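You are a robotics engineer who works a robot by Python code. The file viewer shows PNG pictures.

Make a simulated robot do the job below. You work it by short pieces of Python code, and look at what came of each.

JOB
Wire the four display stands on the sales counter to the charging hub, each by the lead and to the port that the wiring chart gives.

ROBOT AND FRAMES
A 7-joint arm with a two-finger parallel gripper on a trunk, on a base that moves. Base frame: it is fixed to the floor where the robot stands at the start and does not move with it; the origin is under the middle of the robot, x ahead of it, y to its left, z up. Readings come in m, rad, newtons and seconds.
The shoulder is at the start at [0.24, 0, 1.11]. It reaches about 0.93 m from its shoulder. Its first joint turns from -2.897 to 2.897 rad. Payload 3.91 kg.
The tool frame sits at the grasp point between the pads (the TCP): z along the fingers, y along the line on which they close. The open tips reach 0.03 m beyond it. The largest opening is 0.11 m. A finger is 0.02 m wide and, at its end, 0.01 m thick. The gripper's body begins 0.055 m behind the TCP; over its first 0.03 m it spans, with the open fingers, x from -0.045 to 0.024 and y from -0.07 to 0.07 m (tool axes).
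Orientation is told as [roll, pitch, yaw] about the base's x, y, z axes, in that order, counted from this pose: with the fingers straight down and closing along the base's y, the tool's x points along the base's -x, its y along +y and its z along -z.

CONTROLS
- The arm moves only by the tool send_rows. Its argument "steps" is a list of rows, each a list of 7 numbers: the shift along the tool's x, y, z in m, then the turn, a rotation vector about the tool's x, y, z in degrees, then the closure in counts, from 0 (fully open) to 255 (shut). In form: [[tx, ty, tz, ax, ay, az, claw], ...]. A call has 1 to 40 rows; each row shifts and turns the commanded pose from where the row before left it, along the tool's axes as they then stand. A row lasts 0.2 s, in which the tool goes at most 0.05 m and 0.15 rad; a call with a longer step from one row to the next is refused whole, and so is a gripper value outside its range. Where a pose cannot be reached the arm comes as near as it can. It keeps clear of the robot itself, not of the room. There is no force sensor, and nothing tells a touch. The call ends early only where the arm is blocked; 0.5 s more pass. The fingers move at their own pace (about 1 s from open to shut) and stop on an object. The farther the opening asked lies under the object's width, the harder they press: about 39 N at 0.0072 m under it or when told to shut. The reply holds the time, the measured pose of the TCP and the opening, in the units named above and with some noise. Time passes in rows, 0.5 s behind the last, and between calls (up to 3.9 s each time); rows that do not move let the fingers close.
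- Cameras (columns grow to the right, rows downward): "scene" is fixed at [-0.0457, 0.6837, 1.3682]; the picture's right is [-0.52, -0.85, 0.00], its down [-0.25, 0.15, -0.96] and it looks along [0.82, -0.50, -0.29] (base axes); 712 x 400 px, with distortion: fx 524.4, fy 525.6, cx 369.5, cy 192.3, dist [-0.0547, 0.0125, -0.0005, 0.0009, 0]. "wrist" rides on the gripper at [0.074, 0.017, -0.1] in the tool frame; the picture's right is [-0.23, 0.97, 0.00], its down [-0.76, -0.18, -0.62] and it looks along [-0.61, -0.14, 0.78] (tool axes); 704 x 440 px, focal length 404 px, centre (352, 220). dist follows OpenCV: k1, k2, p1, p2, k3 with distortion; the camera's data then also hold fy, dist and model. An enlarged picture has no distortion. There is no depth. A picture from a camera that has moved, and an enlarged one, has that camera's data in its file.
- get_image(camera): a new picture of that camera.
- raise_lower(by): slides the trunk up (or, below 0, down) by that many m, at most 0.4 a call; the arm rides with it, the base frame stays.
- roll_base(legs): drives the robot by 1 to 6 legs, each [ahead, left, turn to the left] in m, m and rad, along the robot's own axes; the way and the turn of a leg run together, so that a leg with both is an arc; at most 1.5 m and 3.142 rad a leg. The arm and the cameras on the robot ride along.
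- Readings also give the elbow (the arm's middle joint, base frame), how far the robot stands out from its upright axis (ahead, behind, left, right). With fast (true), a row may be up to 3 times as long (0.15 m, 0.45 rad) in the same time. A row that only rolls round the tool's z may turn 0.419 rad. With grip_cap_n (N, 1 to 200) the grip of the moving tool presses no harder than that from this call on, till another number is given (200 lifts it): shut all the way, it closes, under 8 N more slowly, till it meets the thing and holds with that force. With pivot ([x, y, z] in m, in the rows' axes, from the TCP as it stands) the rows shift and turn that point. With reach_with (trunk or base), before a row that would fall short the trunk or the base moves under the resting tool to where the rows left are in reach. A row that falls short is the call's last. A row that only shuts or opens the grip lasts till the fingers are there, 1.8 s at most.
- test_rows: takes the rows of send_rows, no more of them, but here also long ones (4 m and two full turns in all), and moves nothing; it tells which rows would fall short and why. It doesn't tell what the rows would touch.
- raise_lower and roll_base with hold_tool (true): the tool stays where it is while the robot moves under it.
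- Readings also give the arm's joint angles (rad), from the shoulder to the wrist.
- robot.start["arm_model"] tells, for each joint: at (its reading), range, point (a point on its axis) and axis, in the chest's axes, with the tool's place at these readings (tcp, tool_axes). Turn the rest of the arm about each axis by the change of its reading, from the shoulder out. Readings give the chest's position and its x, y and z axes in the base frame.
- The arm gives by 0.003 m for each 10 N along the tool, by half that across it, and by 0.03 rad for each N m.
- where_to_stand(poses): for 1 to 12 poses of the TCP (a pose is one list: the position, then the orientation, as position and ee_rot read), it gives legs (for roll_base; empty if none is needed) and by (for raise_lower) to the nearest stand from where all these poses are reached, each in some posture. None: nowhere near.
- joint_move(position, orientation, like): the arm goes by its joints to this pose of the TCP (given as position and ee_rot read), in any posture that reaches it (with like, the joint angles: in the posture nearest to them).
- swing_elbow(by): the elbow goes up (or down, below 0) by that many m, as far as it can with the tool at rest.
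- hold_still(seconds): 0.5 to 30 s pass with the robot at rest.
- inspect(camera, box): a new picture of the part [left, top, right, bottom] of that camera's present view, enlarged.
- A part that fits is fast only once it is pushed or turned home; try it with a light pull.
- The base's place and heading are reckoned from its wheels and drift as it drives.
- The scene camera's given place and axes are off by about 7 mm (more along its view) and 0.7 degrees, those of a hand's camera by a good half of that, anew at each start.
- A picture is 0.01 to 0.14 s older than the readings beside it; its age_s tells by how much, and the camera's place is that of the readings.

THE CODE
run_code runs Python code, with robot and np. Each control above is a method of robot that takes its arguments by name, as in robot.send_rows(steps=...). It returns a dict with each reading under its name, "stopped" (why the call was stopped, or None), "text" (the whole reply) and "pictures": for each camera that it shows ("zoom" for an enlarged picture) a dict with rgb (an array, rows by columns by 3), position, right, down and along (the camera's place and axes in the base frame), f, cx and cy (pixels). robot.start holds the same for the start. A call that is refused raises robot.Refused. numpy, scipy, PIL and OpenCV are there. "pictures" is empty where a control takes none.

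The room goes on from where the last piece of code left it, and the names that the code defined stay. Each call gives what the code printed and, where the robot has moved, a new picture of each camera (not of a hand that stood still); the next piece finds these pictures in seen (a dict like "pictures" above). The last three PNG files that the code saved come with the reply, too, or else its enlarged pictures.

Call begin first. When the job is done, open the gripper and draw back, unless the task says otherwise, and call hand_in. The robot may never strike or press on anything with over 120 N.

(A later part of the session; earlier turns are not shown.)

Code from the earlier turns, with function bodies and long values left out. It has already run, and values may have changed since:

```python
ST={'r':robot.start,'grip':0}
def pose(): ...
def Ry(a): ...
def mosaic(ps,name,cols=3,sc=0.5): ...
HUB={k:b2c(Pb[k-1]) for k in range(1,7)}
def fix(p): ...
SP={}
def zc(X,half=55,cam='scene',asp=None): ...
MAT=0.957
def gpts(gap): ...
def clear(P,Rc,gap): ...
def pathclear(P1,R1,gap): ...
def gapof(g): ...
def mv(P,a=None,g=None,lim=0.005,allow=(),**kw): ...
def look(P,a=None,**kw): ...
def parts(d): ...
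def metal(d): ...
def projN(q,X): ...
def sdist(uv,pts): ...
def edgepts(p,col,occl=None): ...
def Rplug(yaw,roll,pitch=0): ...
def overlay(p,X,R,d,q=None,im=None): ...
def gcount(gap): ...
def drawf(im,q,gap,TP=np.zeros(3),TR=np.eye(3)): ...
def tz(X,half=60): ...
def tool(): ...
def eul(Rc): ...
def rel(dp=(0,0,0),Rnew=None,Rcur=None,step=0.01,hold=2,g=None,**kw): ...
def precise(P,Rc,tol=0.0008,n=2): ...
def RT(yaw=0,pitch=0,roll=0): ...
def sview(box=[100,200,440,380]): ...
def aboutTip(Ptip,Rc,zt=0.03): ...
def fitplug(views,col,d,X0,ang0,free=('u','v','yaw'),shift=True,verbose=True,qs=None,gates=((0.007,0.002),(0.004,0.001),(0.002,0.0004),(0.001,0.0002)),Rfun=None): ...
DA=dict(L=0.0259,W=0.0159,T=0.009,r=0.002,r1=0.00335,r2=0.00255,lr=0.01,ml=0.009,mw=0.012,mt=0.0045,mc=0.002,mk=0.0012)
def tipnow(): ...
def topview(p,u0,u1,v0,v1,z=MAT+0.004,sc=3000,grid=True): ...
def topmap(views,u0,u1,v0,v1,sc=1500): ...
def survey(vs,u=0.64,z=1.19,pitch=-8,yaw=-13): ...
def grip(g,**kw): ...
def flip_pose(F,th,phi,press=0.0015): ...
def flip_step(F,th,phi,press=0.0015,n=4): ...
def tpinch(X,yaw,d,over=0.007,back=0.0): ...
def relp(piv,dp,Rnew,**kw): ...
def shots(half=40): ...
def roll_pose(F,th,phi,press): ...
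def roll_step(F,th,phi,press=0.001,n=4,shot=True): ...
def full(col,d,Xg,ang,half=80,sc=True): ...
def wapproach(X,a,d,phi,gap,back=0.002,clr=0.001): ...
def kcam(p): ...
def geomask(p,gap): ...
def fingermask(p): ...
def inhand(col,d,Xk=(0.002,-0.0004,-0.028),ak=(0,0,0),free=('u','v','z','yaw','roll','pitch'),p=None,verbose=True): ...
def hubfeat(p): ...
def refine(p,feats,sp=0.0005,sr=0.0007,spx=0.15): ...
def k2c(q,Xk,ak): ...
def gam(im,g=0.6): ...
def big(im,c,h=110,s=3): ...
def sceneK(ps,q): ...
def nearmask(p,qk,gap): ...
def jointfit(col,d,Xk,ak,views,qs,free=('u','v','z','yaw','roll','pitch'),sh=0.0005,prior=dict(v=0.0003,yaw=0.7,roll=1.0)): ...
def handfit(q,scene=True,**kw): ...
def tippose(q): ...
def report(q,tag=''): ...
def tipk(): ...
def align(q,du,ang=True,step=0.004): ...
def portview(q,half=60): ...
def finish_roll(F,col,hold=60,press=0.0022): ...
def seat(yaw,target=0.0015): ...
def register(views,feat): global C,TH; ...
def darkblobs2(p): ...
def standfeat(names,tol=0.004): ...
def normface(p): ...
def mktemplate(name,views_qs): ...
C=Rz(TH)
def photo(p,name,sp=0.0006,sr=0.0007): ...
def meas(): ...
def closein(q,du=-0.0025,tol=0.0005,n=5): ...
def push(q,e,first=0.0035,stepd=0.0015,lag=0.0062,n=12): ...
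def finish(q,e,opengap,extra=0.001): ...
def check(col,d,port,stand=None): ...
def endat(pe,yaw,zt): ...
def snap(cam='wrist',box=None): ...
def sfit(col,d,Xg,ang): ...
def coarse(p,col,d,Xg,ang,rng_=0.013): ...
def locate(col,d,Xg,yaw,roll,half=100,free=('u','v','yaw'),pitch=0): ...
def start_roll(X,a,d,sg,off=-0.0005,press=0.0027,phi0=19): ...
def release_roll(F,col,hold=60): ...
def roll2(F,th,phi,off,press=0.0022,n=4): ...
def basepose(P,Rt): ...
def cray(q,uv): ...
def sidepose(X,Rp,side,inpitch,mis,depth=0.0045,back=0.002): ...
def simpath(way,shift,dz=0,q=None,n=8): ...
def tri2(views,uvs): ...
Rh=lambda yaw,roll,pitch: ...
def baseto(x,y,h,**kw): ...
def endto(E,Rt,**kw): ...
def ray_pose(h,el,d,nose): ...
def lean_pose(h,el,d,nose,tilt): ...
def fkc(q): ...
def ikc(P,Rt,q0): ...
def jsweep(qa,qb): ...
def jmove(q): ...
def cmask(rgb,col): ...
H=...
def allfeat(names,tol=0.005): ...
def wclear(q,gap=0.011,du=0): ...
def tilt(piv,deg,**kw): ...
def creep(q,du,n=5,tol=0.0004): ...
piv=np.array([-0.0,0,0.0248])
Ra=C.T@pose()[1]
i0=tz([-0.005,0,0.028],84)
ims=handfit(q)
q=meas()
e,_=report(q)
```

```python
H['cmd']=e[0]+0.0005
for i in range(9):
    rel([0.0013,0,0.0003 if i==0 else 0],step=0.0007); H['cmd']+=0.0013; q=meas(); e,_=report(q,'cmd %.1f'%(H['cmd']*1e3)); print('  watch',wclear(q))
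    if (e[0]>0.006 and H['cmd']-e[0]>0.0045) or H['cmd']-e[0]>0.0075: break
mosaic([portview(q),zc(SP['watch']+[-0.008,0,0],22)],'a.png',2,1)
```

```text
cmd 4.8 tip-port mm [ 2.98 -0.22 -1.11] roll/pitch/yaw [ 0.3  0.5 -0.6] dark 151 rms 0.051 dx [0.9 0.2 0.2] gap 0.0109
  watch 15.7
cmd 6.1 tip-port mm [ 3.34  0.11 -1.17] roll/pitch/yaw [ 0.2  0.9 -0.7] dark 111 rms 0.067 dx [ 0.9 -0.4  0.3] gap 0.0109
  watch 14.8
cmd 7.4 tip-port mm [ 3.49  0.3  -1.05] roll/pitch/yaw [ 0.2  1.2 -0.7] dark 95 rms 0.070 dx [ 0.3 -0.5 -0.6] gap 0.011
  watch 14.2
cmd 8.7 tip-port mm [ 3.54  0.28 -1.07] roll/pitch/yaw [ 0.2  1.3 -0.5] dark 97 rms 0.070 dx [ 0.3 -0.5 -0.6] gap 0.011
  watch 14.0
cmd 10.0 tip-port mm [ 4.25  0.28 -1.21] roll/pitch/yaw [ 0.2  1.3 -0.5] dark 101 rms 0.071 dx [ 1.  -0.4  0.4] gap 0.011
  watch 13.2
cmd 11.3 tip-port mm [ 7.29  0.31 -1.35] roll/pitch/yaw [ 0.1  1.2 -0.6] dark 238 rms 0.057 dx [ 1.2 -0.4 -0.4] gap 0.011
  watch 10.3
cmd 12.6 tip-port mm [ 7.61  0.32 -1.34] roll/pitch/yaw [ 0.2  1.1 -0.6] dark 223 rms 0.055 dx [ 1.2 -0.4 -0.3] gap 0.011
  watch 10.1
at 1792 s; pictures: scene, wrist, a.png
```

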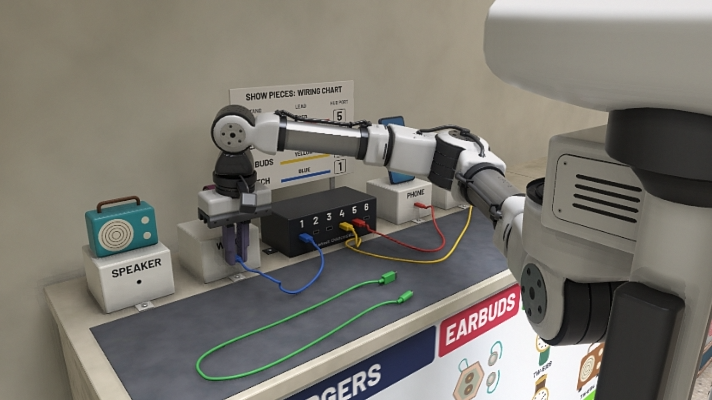

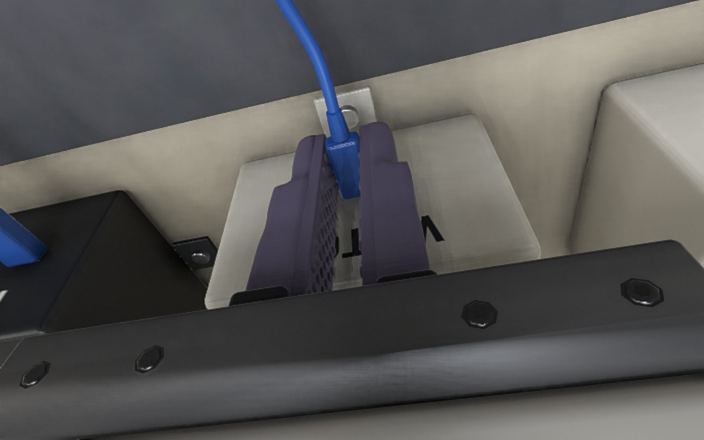

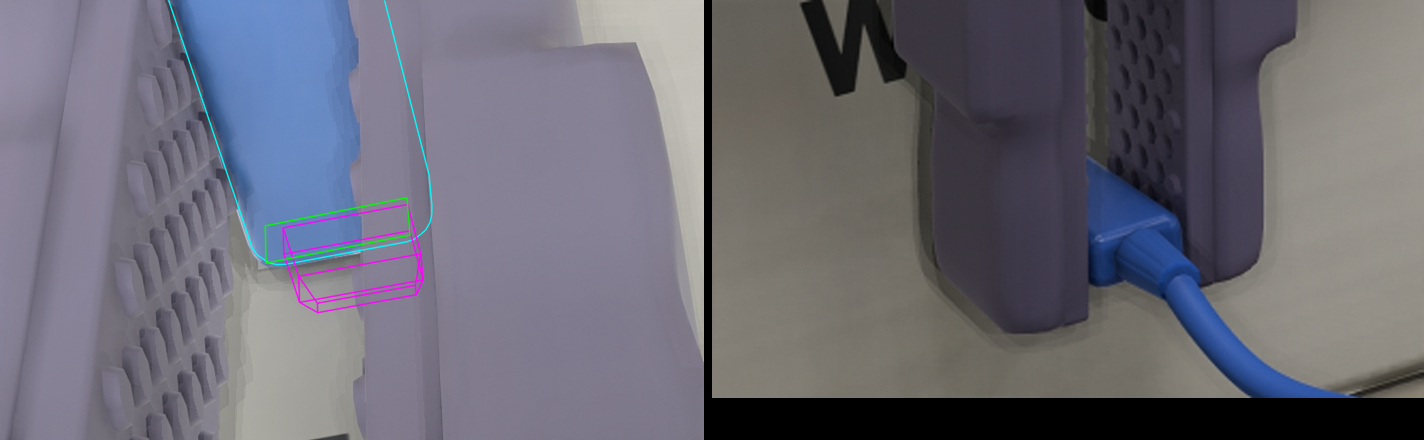

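```python
ims=finish(q,e,0.019,extra=0.0008); mosaic(ims+[zc(SP['watch']+[0,0,0.04],70),zc(HUB[1]+[-0.01,0,0],30)],'a.png',2,1)
```

```text
cmd 13.4 tip-port mm [ 6.78  0.16 -0.79] roll/pitch/yaw [ 0.2  1.5 -0.5] dark 76 rms 0.030 dx [ 0.3 -0.1  0.2] gap 0.011
eased tip-port mm [ 7.8   0.32 -1.36] roll/pitch/yaw [ 0.4  0.4 -0.6] dark 221 rms 0.056 dx [ 1.  -0.4 -0.4] gap 0.011
pull tip-port mm [ 7.68  0.25 -1.34] roll/pitch/yaw [ 0.4  0.1 -0.7] dark 224 rms 0.060 dx [ 1.6 -0.5  0.3] gap 0.011
gap [0.0189, 0.0189]
gap [0.0699, 0.0699]
b X [0.8369 0.3192 0.9947] yaw/roll/pitch [0. 0. 0.] {} rms mm 0.301 [323] []
body front to face mm -0.05 dark 1028 rms 0.032 dx [ 0.6 -0.  -0.3]
at 1803 s; pictures: scene, wrist, a.png
```

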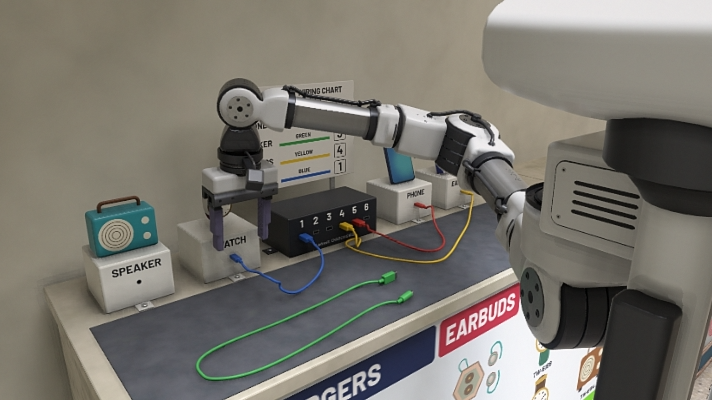

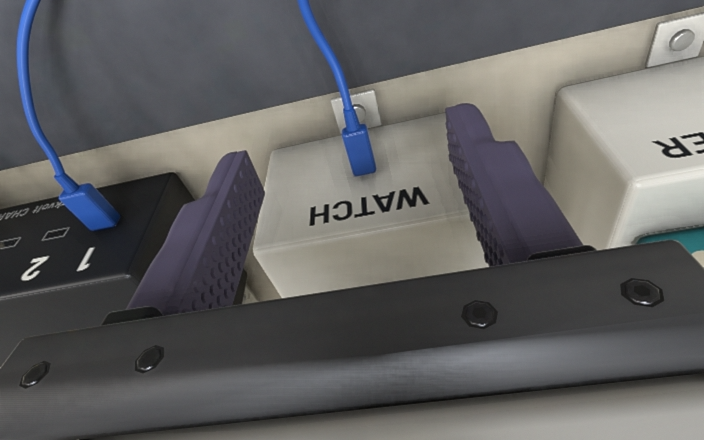

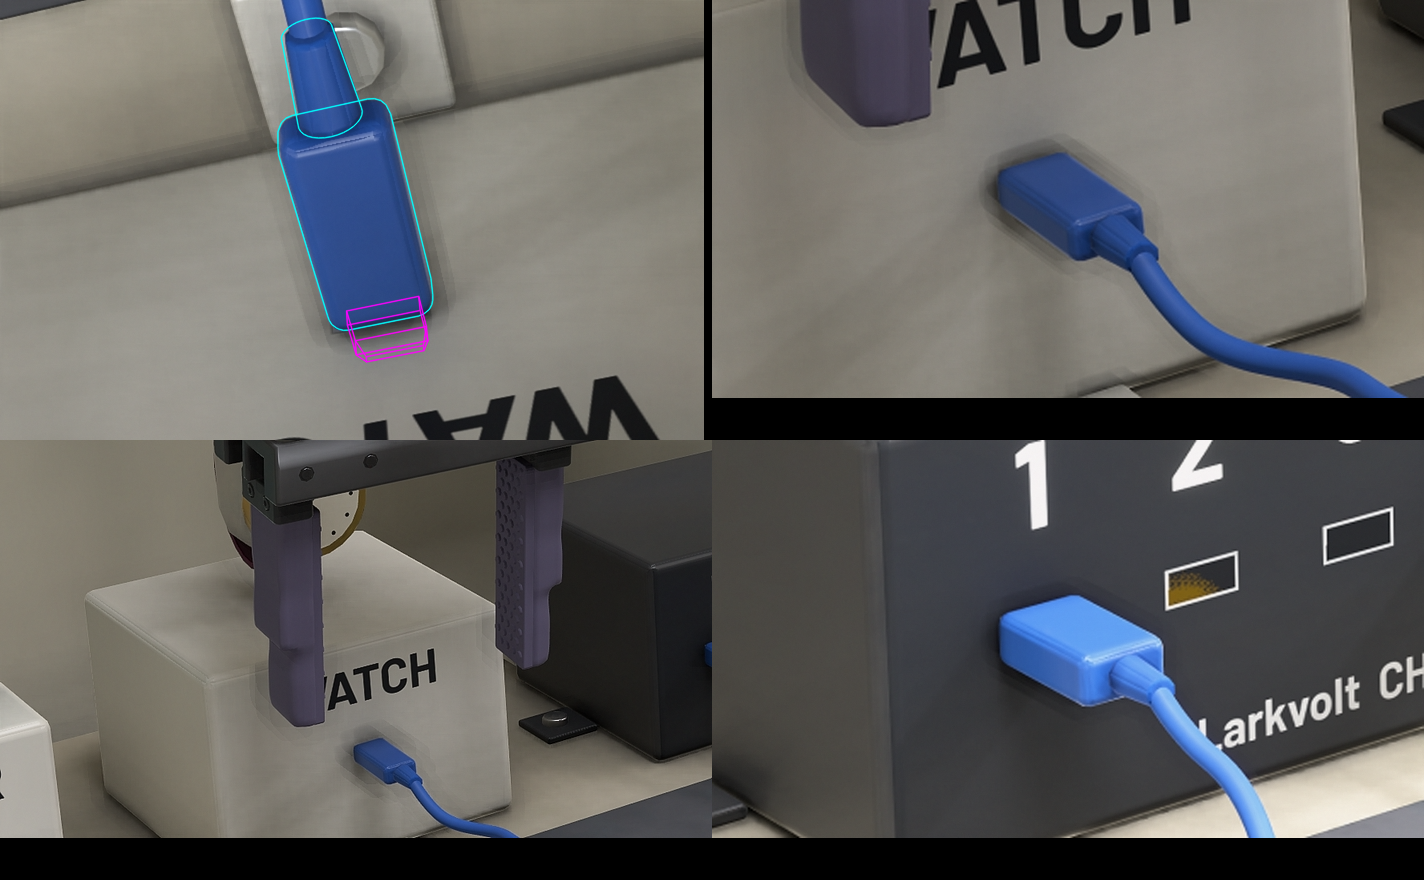

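```python
mv([0.76,0.30,1.09],(0,0,0)); mv([0.68,0.16,1.07],(45,0,0)); grip(gcount(0.04))
look([0.659,0.121,1.025],(90,0,0)); print(ST['r']['joint angles'])
X,a,im=locate('g',DA,[0.659,0.121,MAT+DA['W']/2],-90,90)
mosaic([im,zc([0.66,0.14,MAT],70)],'a.png',2,1)
```

```text
gap [0.0397, 0.0397]
[1.29, 1.73, -1.302, 2.161, 1.857, -1.702, -0.667]
g X [0.6561 0.128  0.9649] yaw/roll/pitch [-87.1  90.    0. ] {} rms mm 0.232 [285] []
at 1810 s; pictures: scene, wrist, a.png
```

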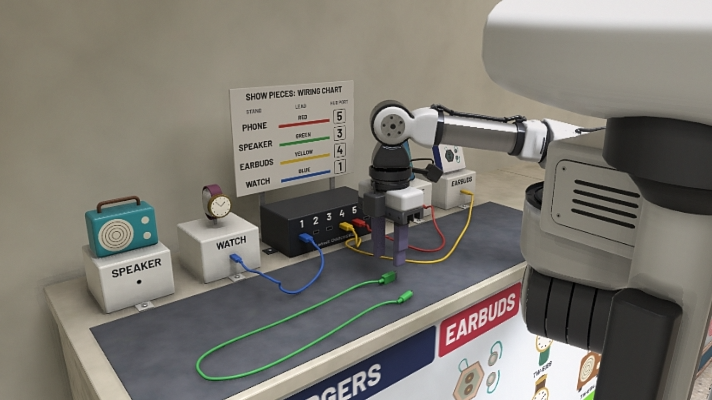

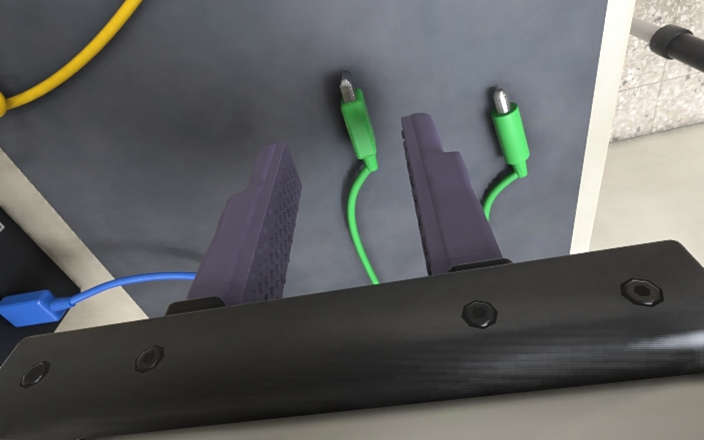

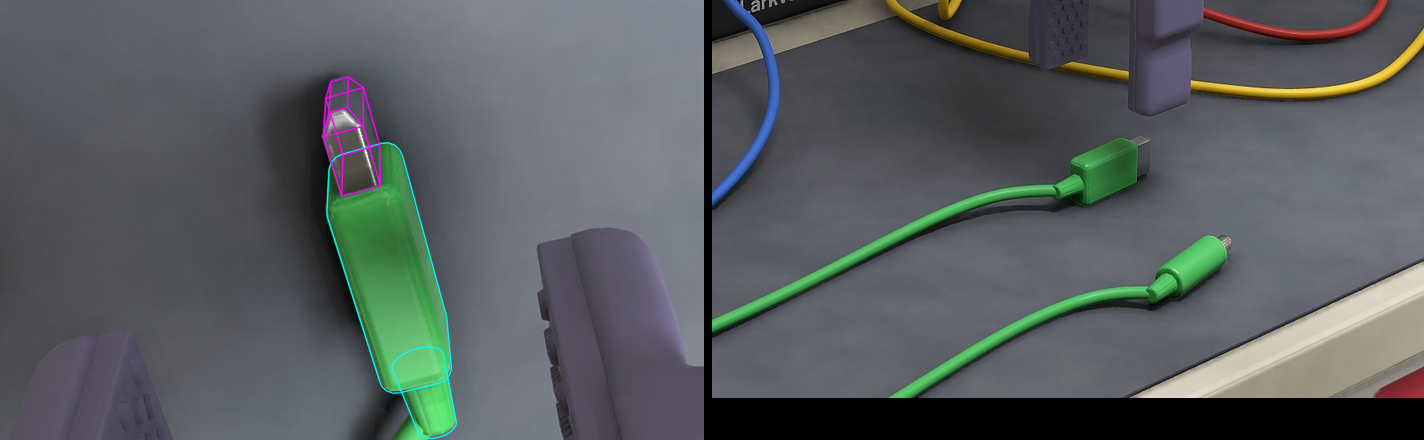

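```python
grip(gcount(0.022))
Rt=tpinch(X,a[0]+180,DA,over=0.009,back=0.0); grip(255,grip_cap_n=200)
pe=np.array([-0.023,0,0.031]); rel([0,0,0.003],step=0.003); TP,TR=tool(); e0=TP+TR@pe; print(e0)
relp(pe,[0.004,-0.015,0],RT(135),astep=0.06); ims=[zc([0.66,0.14,MAT],50)]
relp(pe,[0.004,-0.02,0],RT(178),astep=0.06); tool(); ims+=[zc([0.66,0.13,MAT],50),tz([-0.02,0,0.03],150)]
mosaic(ims,'a.png',2,1)
```

```text
gap [0.0217, 0.0217]
tool [0.6562 0.1272 1.0093] [ 0.17 -0.24 92.95] err mm [-0.1  0.8 -0.4]
tool [0.656  0.1276 0.9943] [-0.22  0.18 92.91] err mm [ 0.1  0.4 -0.4]
gap [0.0078, 0.0078]
gap [0.0078, 0.0078]
[0.6551 0.1514 0.9658]
at 1825 s; pictures: scene, wrist, a.png
```

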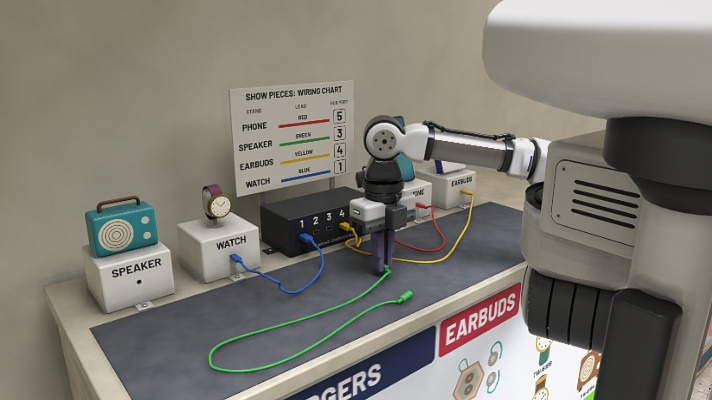

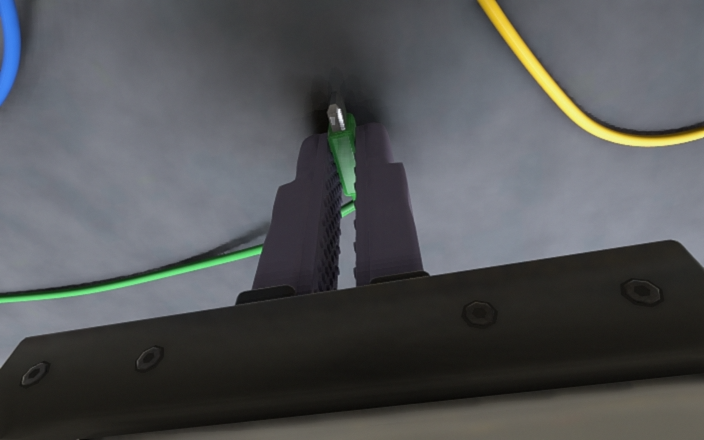

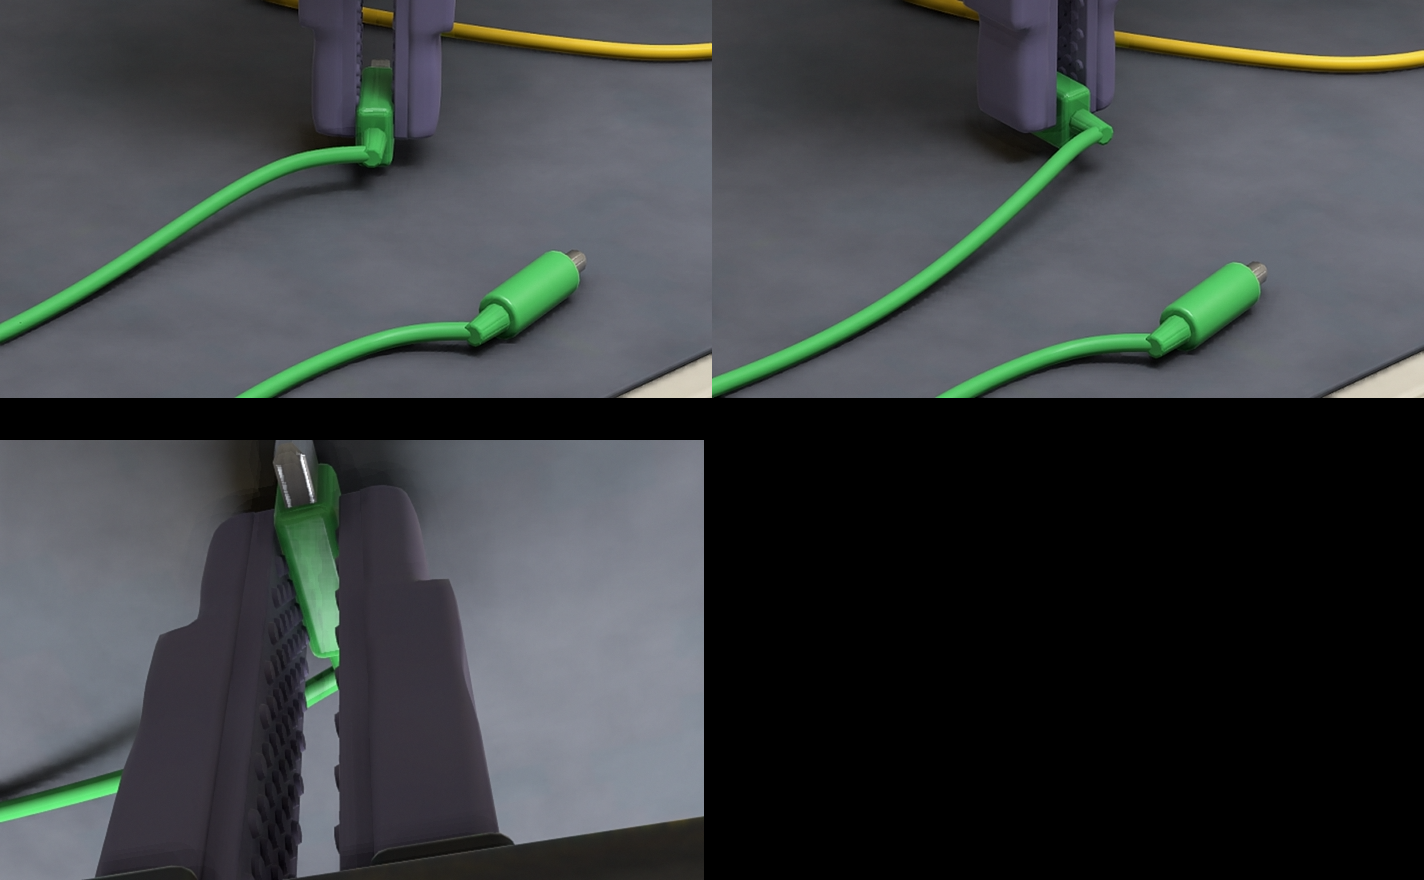

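```python
relp(pe,[0,-0.003,-0.0022],RT(194),astep=0.05); t=tipnow(); print(t)
grip(gcount(0.03)); rel([0,0,0.03],step=0.008); grip(gcount(0.04))
mv([t[0],t[1],1.03],(100,0,0)); look([t[0],t[1],1.025],(10,0,0))
X,a,im=locate('g',DA,[t[0],t[1],MAT+DA['W']/2],10,90)
mosaic([im,zc([0.67,0.13,MAT],50)],'a.png',2,1)
```

```text
[0.685  0.1177 0.9641]
gap [0.0298, 0.0298]
gap [0.0399, 0.0399]
g X [0.6859 0.1151 0.9649] yaw/roll/pitch [-12.7  90.    0. ] {} rms mm 0.137 [321] []
at 1838 s; pictures: scene, wrist, a.png
```

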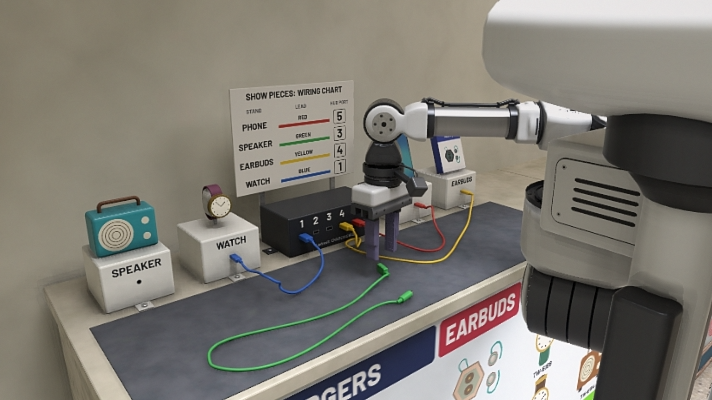

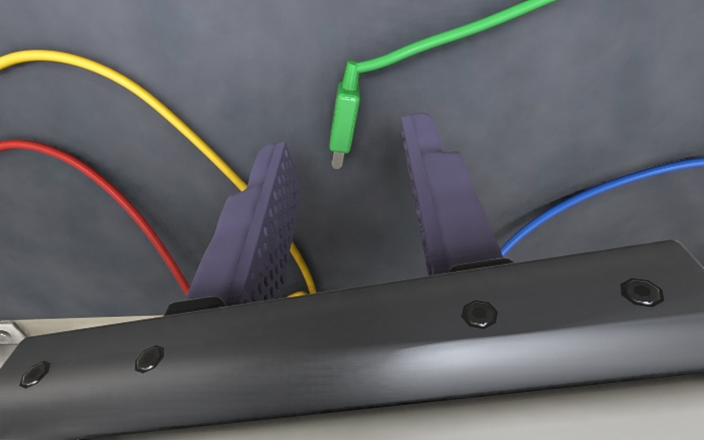

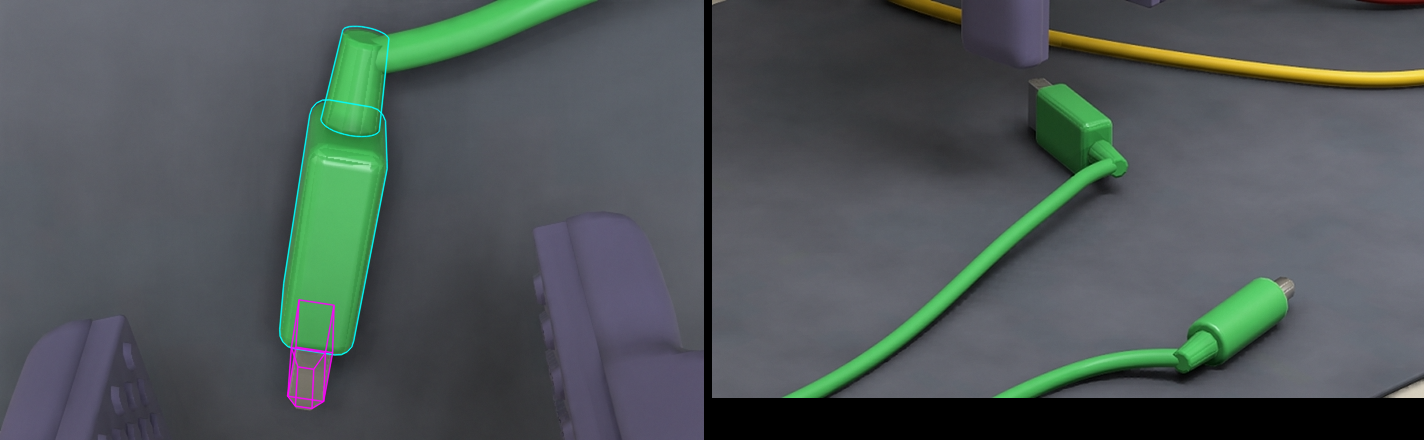

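```python
grip(255,grip_cap_n=200)
F,ims=start_roll(X,a,DA,-1,off=0.0,phi0=17)
ims=ims[2:]+roll2(F,60,7,-0.002)[1:]+roll2(F,90,0,-0.005)
mosaic(ims,'a.png',2,1)
```

```text
gap [0.0, 0.0]
gap [0.0, 0.0]
tool [0.6864 0.1222 1.0136] [-17.03   0.11 -12.65] err mm [-0.4 -2.  -1.5]
th 0 tool err mm [-0.1  2.   3.2] None
th 22 tool err mm [0.4 0.1 2.4] None
th 40 tool err mm [-0.8  0.7  2.4] None
th 60 err [-0.6  1.6  3.8] None
th 90 err [ 0.4 -0.   3.8] None
at 1851 s; pictures: scene, wrist, a.png
```

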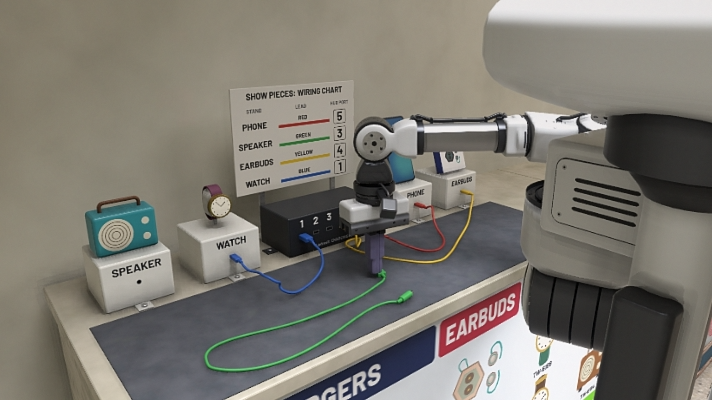

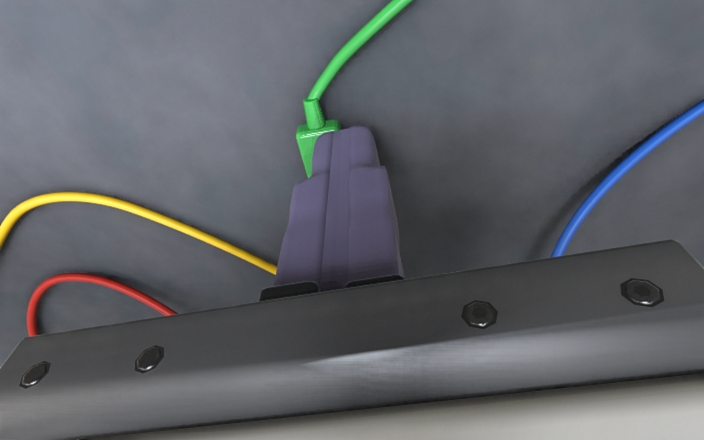

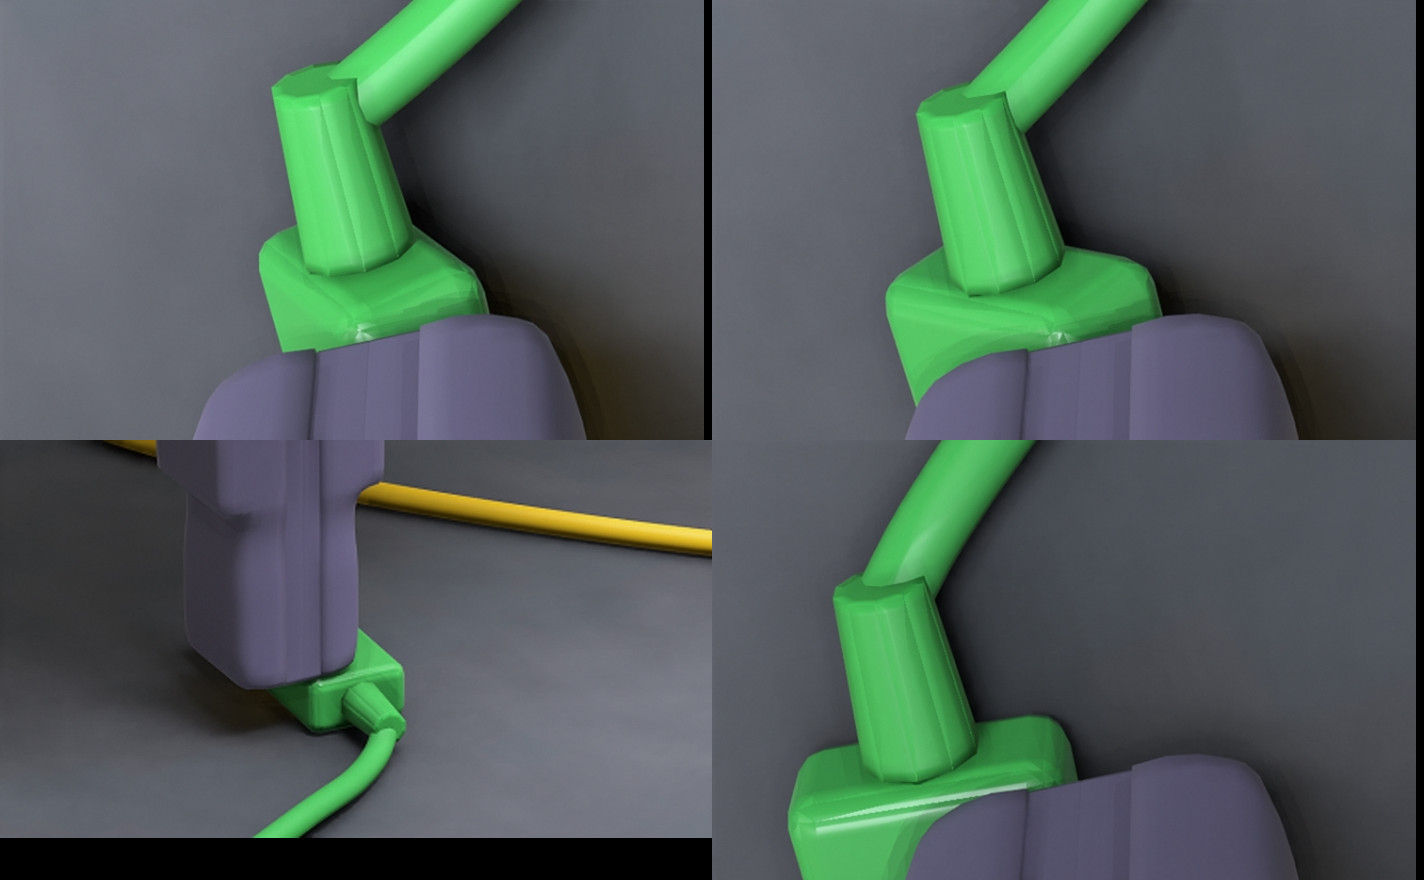

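```python
X,a,ims=release_roll(F,'g',60); print(X,a); mosaic(ims,'a.png',2,1)
```

```text
gap [0.0403, 0.0403]
g X [0.6845 0.1161 0.9644] yaw/roll/pitch [-20.9  42.3   0.3] {} rms mm 0.087 [434, 150] [0.8 1.2]
[0.6845 0.1161 0.9644] [-20.9198  42.2981   0.2789]
at 1916 s; pictures: scene, wrist, a.png
```

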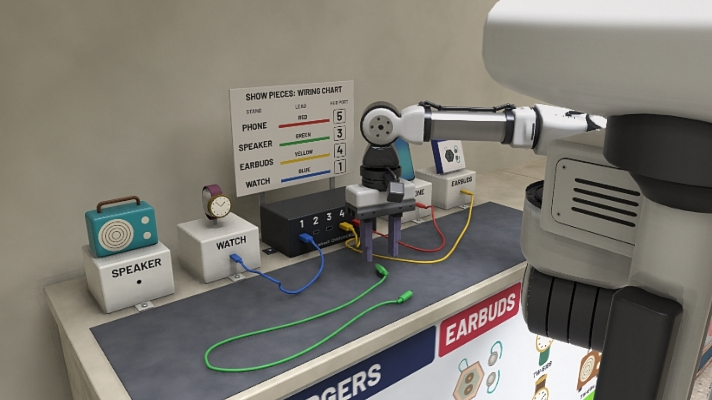

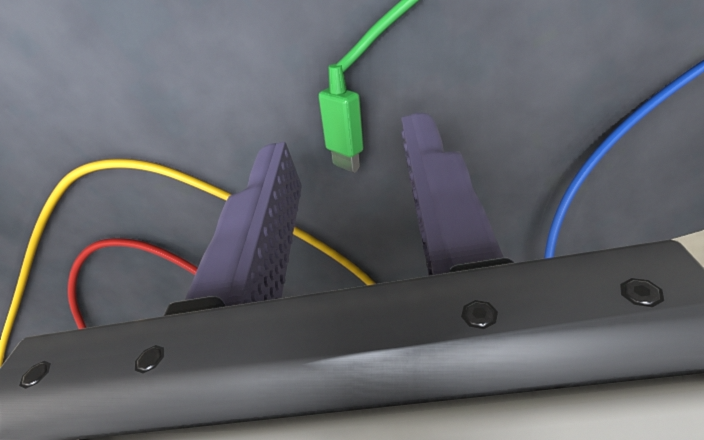

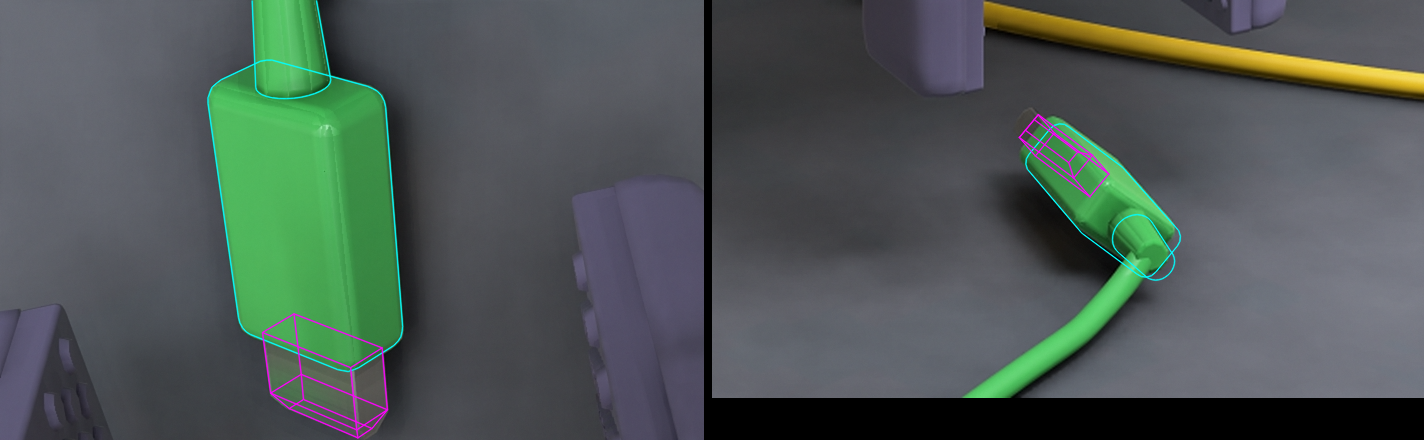

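```python
grip(255,grip_cap_n=200)
sdir=RT(a[0])[:,1]; F=dict(d=DA,sg=-1,yaw=a[0],X=X-sdir*0.0074,off=-0.002,back=0.002)
P,Rt=roll_pose(F,48,4,-0.008); rel(P-tool()[0],Rt,step=0.005); precise(P,Rt,n=1); F['st']=(48,4,-0.008)
roll2(F,48,4,-0.002,press=0.002); ims=roll2(F,90,0,-0.009,press=0.0015,n=6)
piv=[0.021,0,0.03]
relp(piv,[0,-0.004,0],RT(a[0]+22),astep=0.04); ims.append(tz([0.015,0,0.033],90))
relp(piv,[0,-0.004,0],RT(a[0]+45),astep=0.04); tool(); ims.append(tz([0.015,0,0.033],90))
mosaic(ims,'a.png',2,1)
```

```text
gap [0.0, 0.0]
tool [0.6827 0.1199 1.0124] [ -3.71   0.08 -20.62] err mm [ 1.  -0.3 -0.1]
th 48 err [-0.2  0.   1.7] None
th 90 err [-1.2 -1.7  2.4] None
at 1927 s; pictures: scene, wrist, a.png
```

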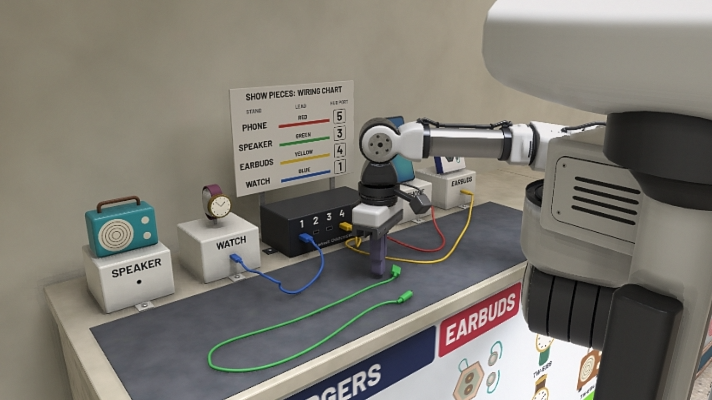

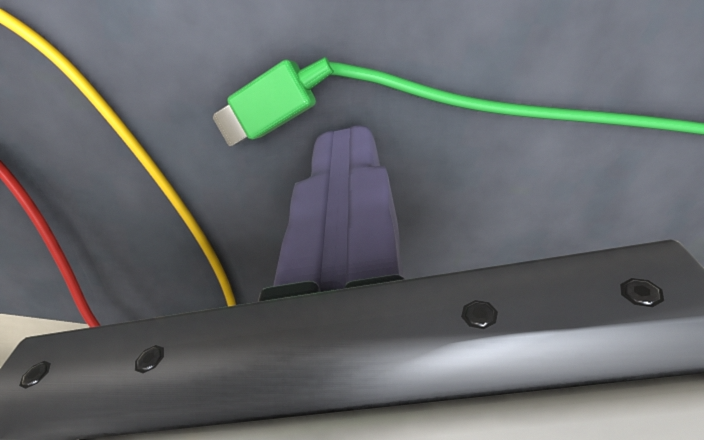

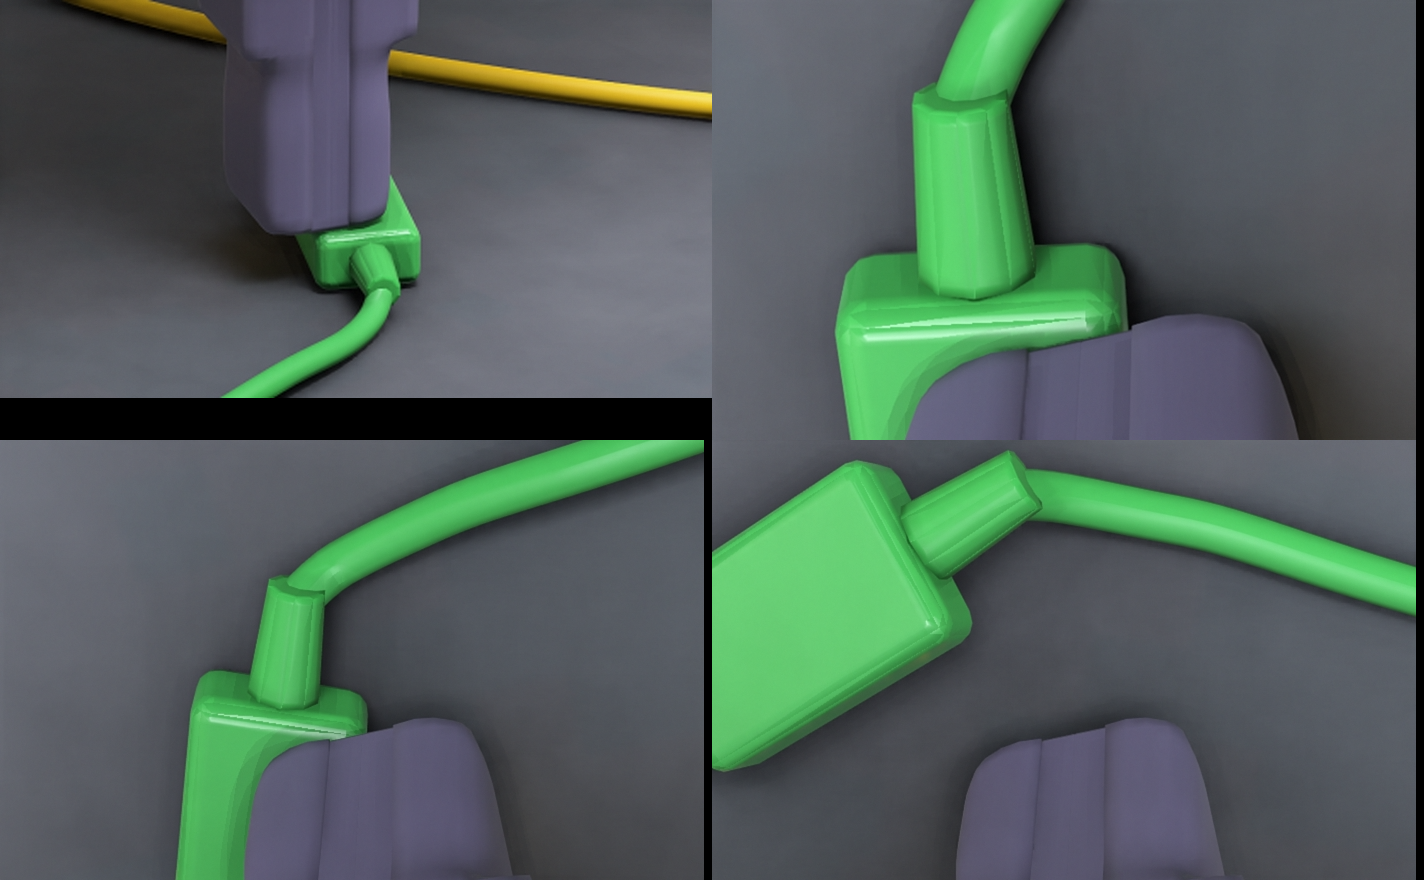

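```python
q=fix(ST['w']); d=cray(q,(272,100)); Xg=q['position']+d*(MAT+0.009-q['position'][2])/d[2]; print(Xg)
rel([0,0,0.025],step=0.005); grip(gcount(0.04)); look([Xg[0],Xg[1],1.02],(-40,0,0))
Xg[2]=MAT+0.007; p=zc(Xg,100,'wrist'); Xg,yw=coarse(p,'g',DA,Xg,[-40,30,0])
X,a,ims=full('g',DA,Xg,[yw,30,0]); mosaic(ims,'a.png',2,1)
```

```text
[0.6684 0.0987 0.966 ]
gap [0.04, 0.04]
g X [0.6692 0.0963 0.9634] yaw/roll/pitch [-47.3  24.    0.9] {} rms mm 0.056 [445, 166] [1.8 0.7]
at 1933 s; pictures: scene, wrist, a.png
```

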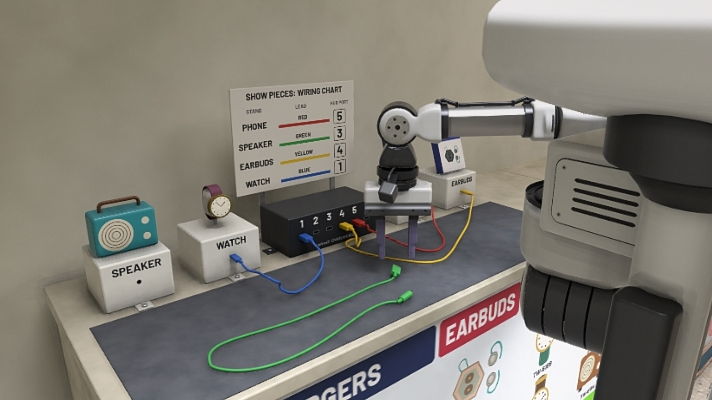

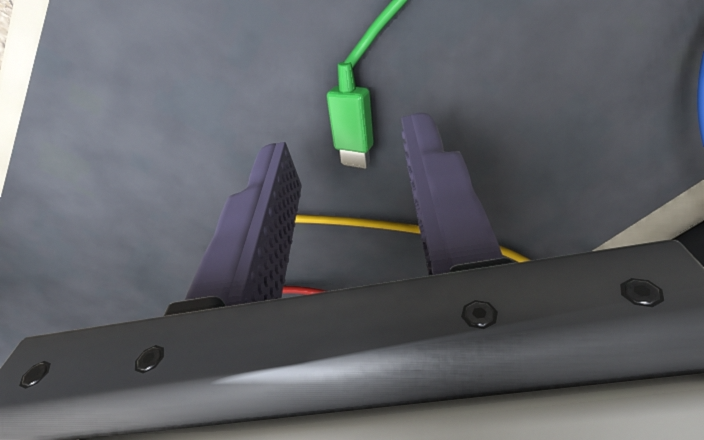

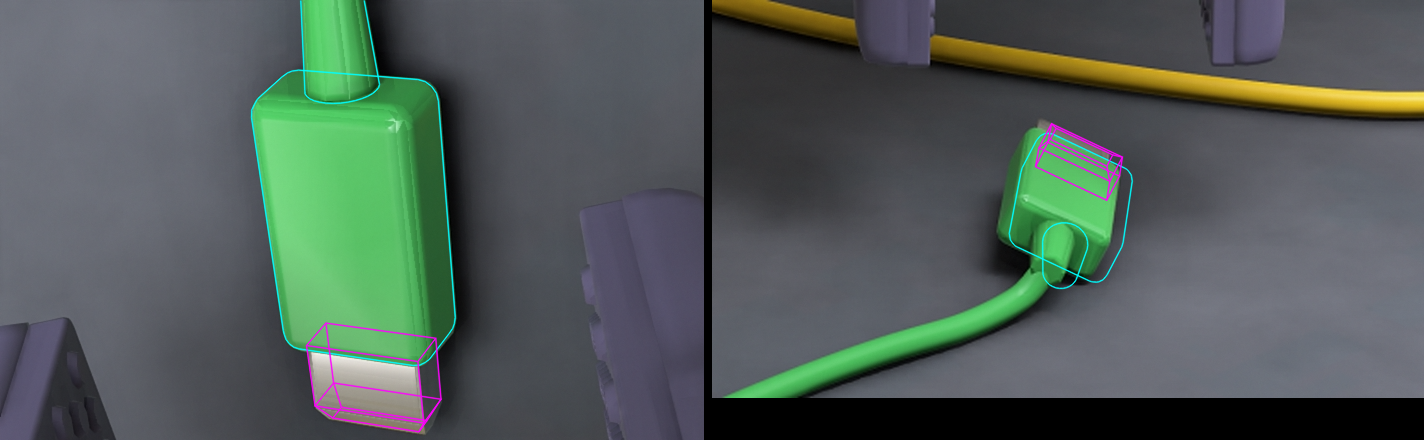

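```python
P,Rt=wapproach(X,a,DA,15,0.023,back=0.002,clr=0.001)
mosaic([tz([0.005,0,0.03],90),zc(X,30)],'a.png',2,1)
```

```text
tip below centre mm 0.4
gap [0.0229, 0.0229]
tool [0.6587 0.0898 1.007 ] [ 15.     0.08 -47.17] err mm [ 0.7  0.1 -0.5]
tool [0.662  0.0935 0.9926] [ 14.96   0.14 -47.23] err mm [ 0.2 -0.9 -0.6]
at 1939 s; pictures: scene, wrist, a.png
```

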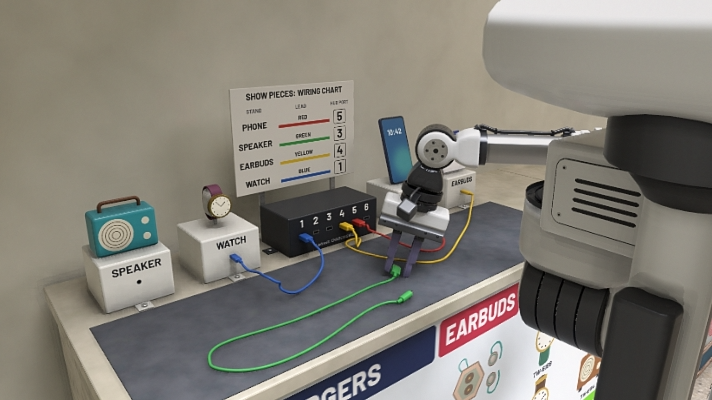

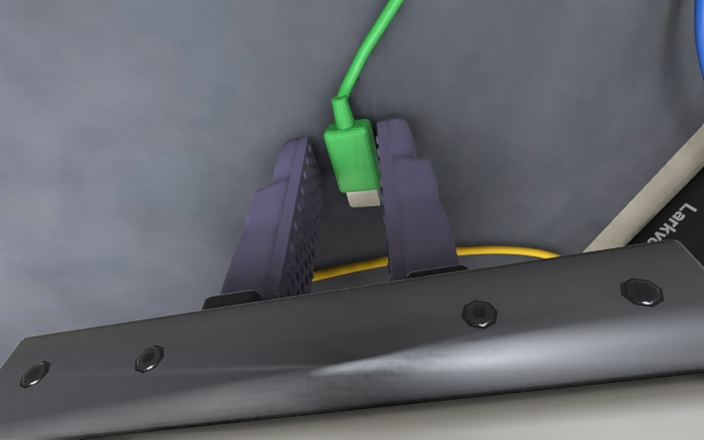

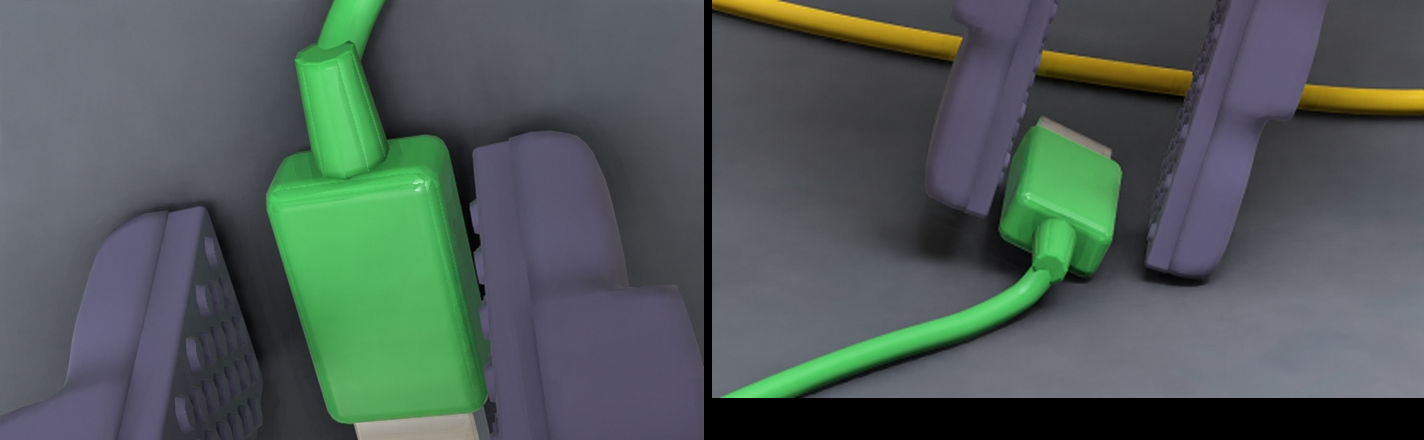

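```python
grip(255,grip_cap_n=4); i0=zc(X,26)
if ST['r']['finger_gap']>0.0145:
    s1=seat(a[0])
    H=dict(col='g',d=DA,Xk=np.array([0.002,-0.0004,-0.028]),ak=np.array([0,0,1.]),port=HUB[3],pw=(0.0065,0.0028))
    tool(); ims=handfit(fix(ST['w']),sh=0.0015); mosaic([i0,s1]+ims,'a.png',2,1)
else: mosaic([i0],'a.png',1,1)
```

```text
gap [0.0162, 0.0162]
gap [0.0162, 0.0162]
tip height 0.006340074019410391 0.0008682788969277544 0.0008682788969277544 gap 0.016
gap [0.0147, 0.0147]
inhand [  1.9  -0.7 -27.3] [0.1 0.4 4.6] shift [ 0.8 -0. ] n [145, 96] tip [ 23.8  -0.6 -29.1] sd tipz 0.42
at 1949 s; pictures: scene, wrist, a.png
```

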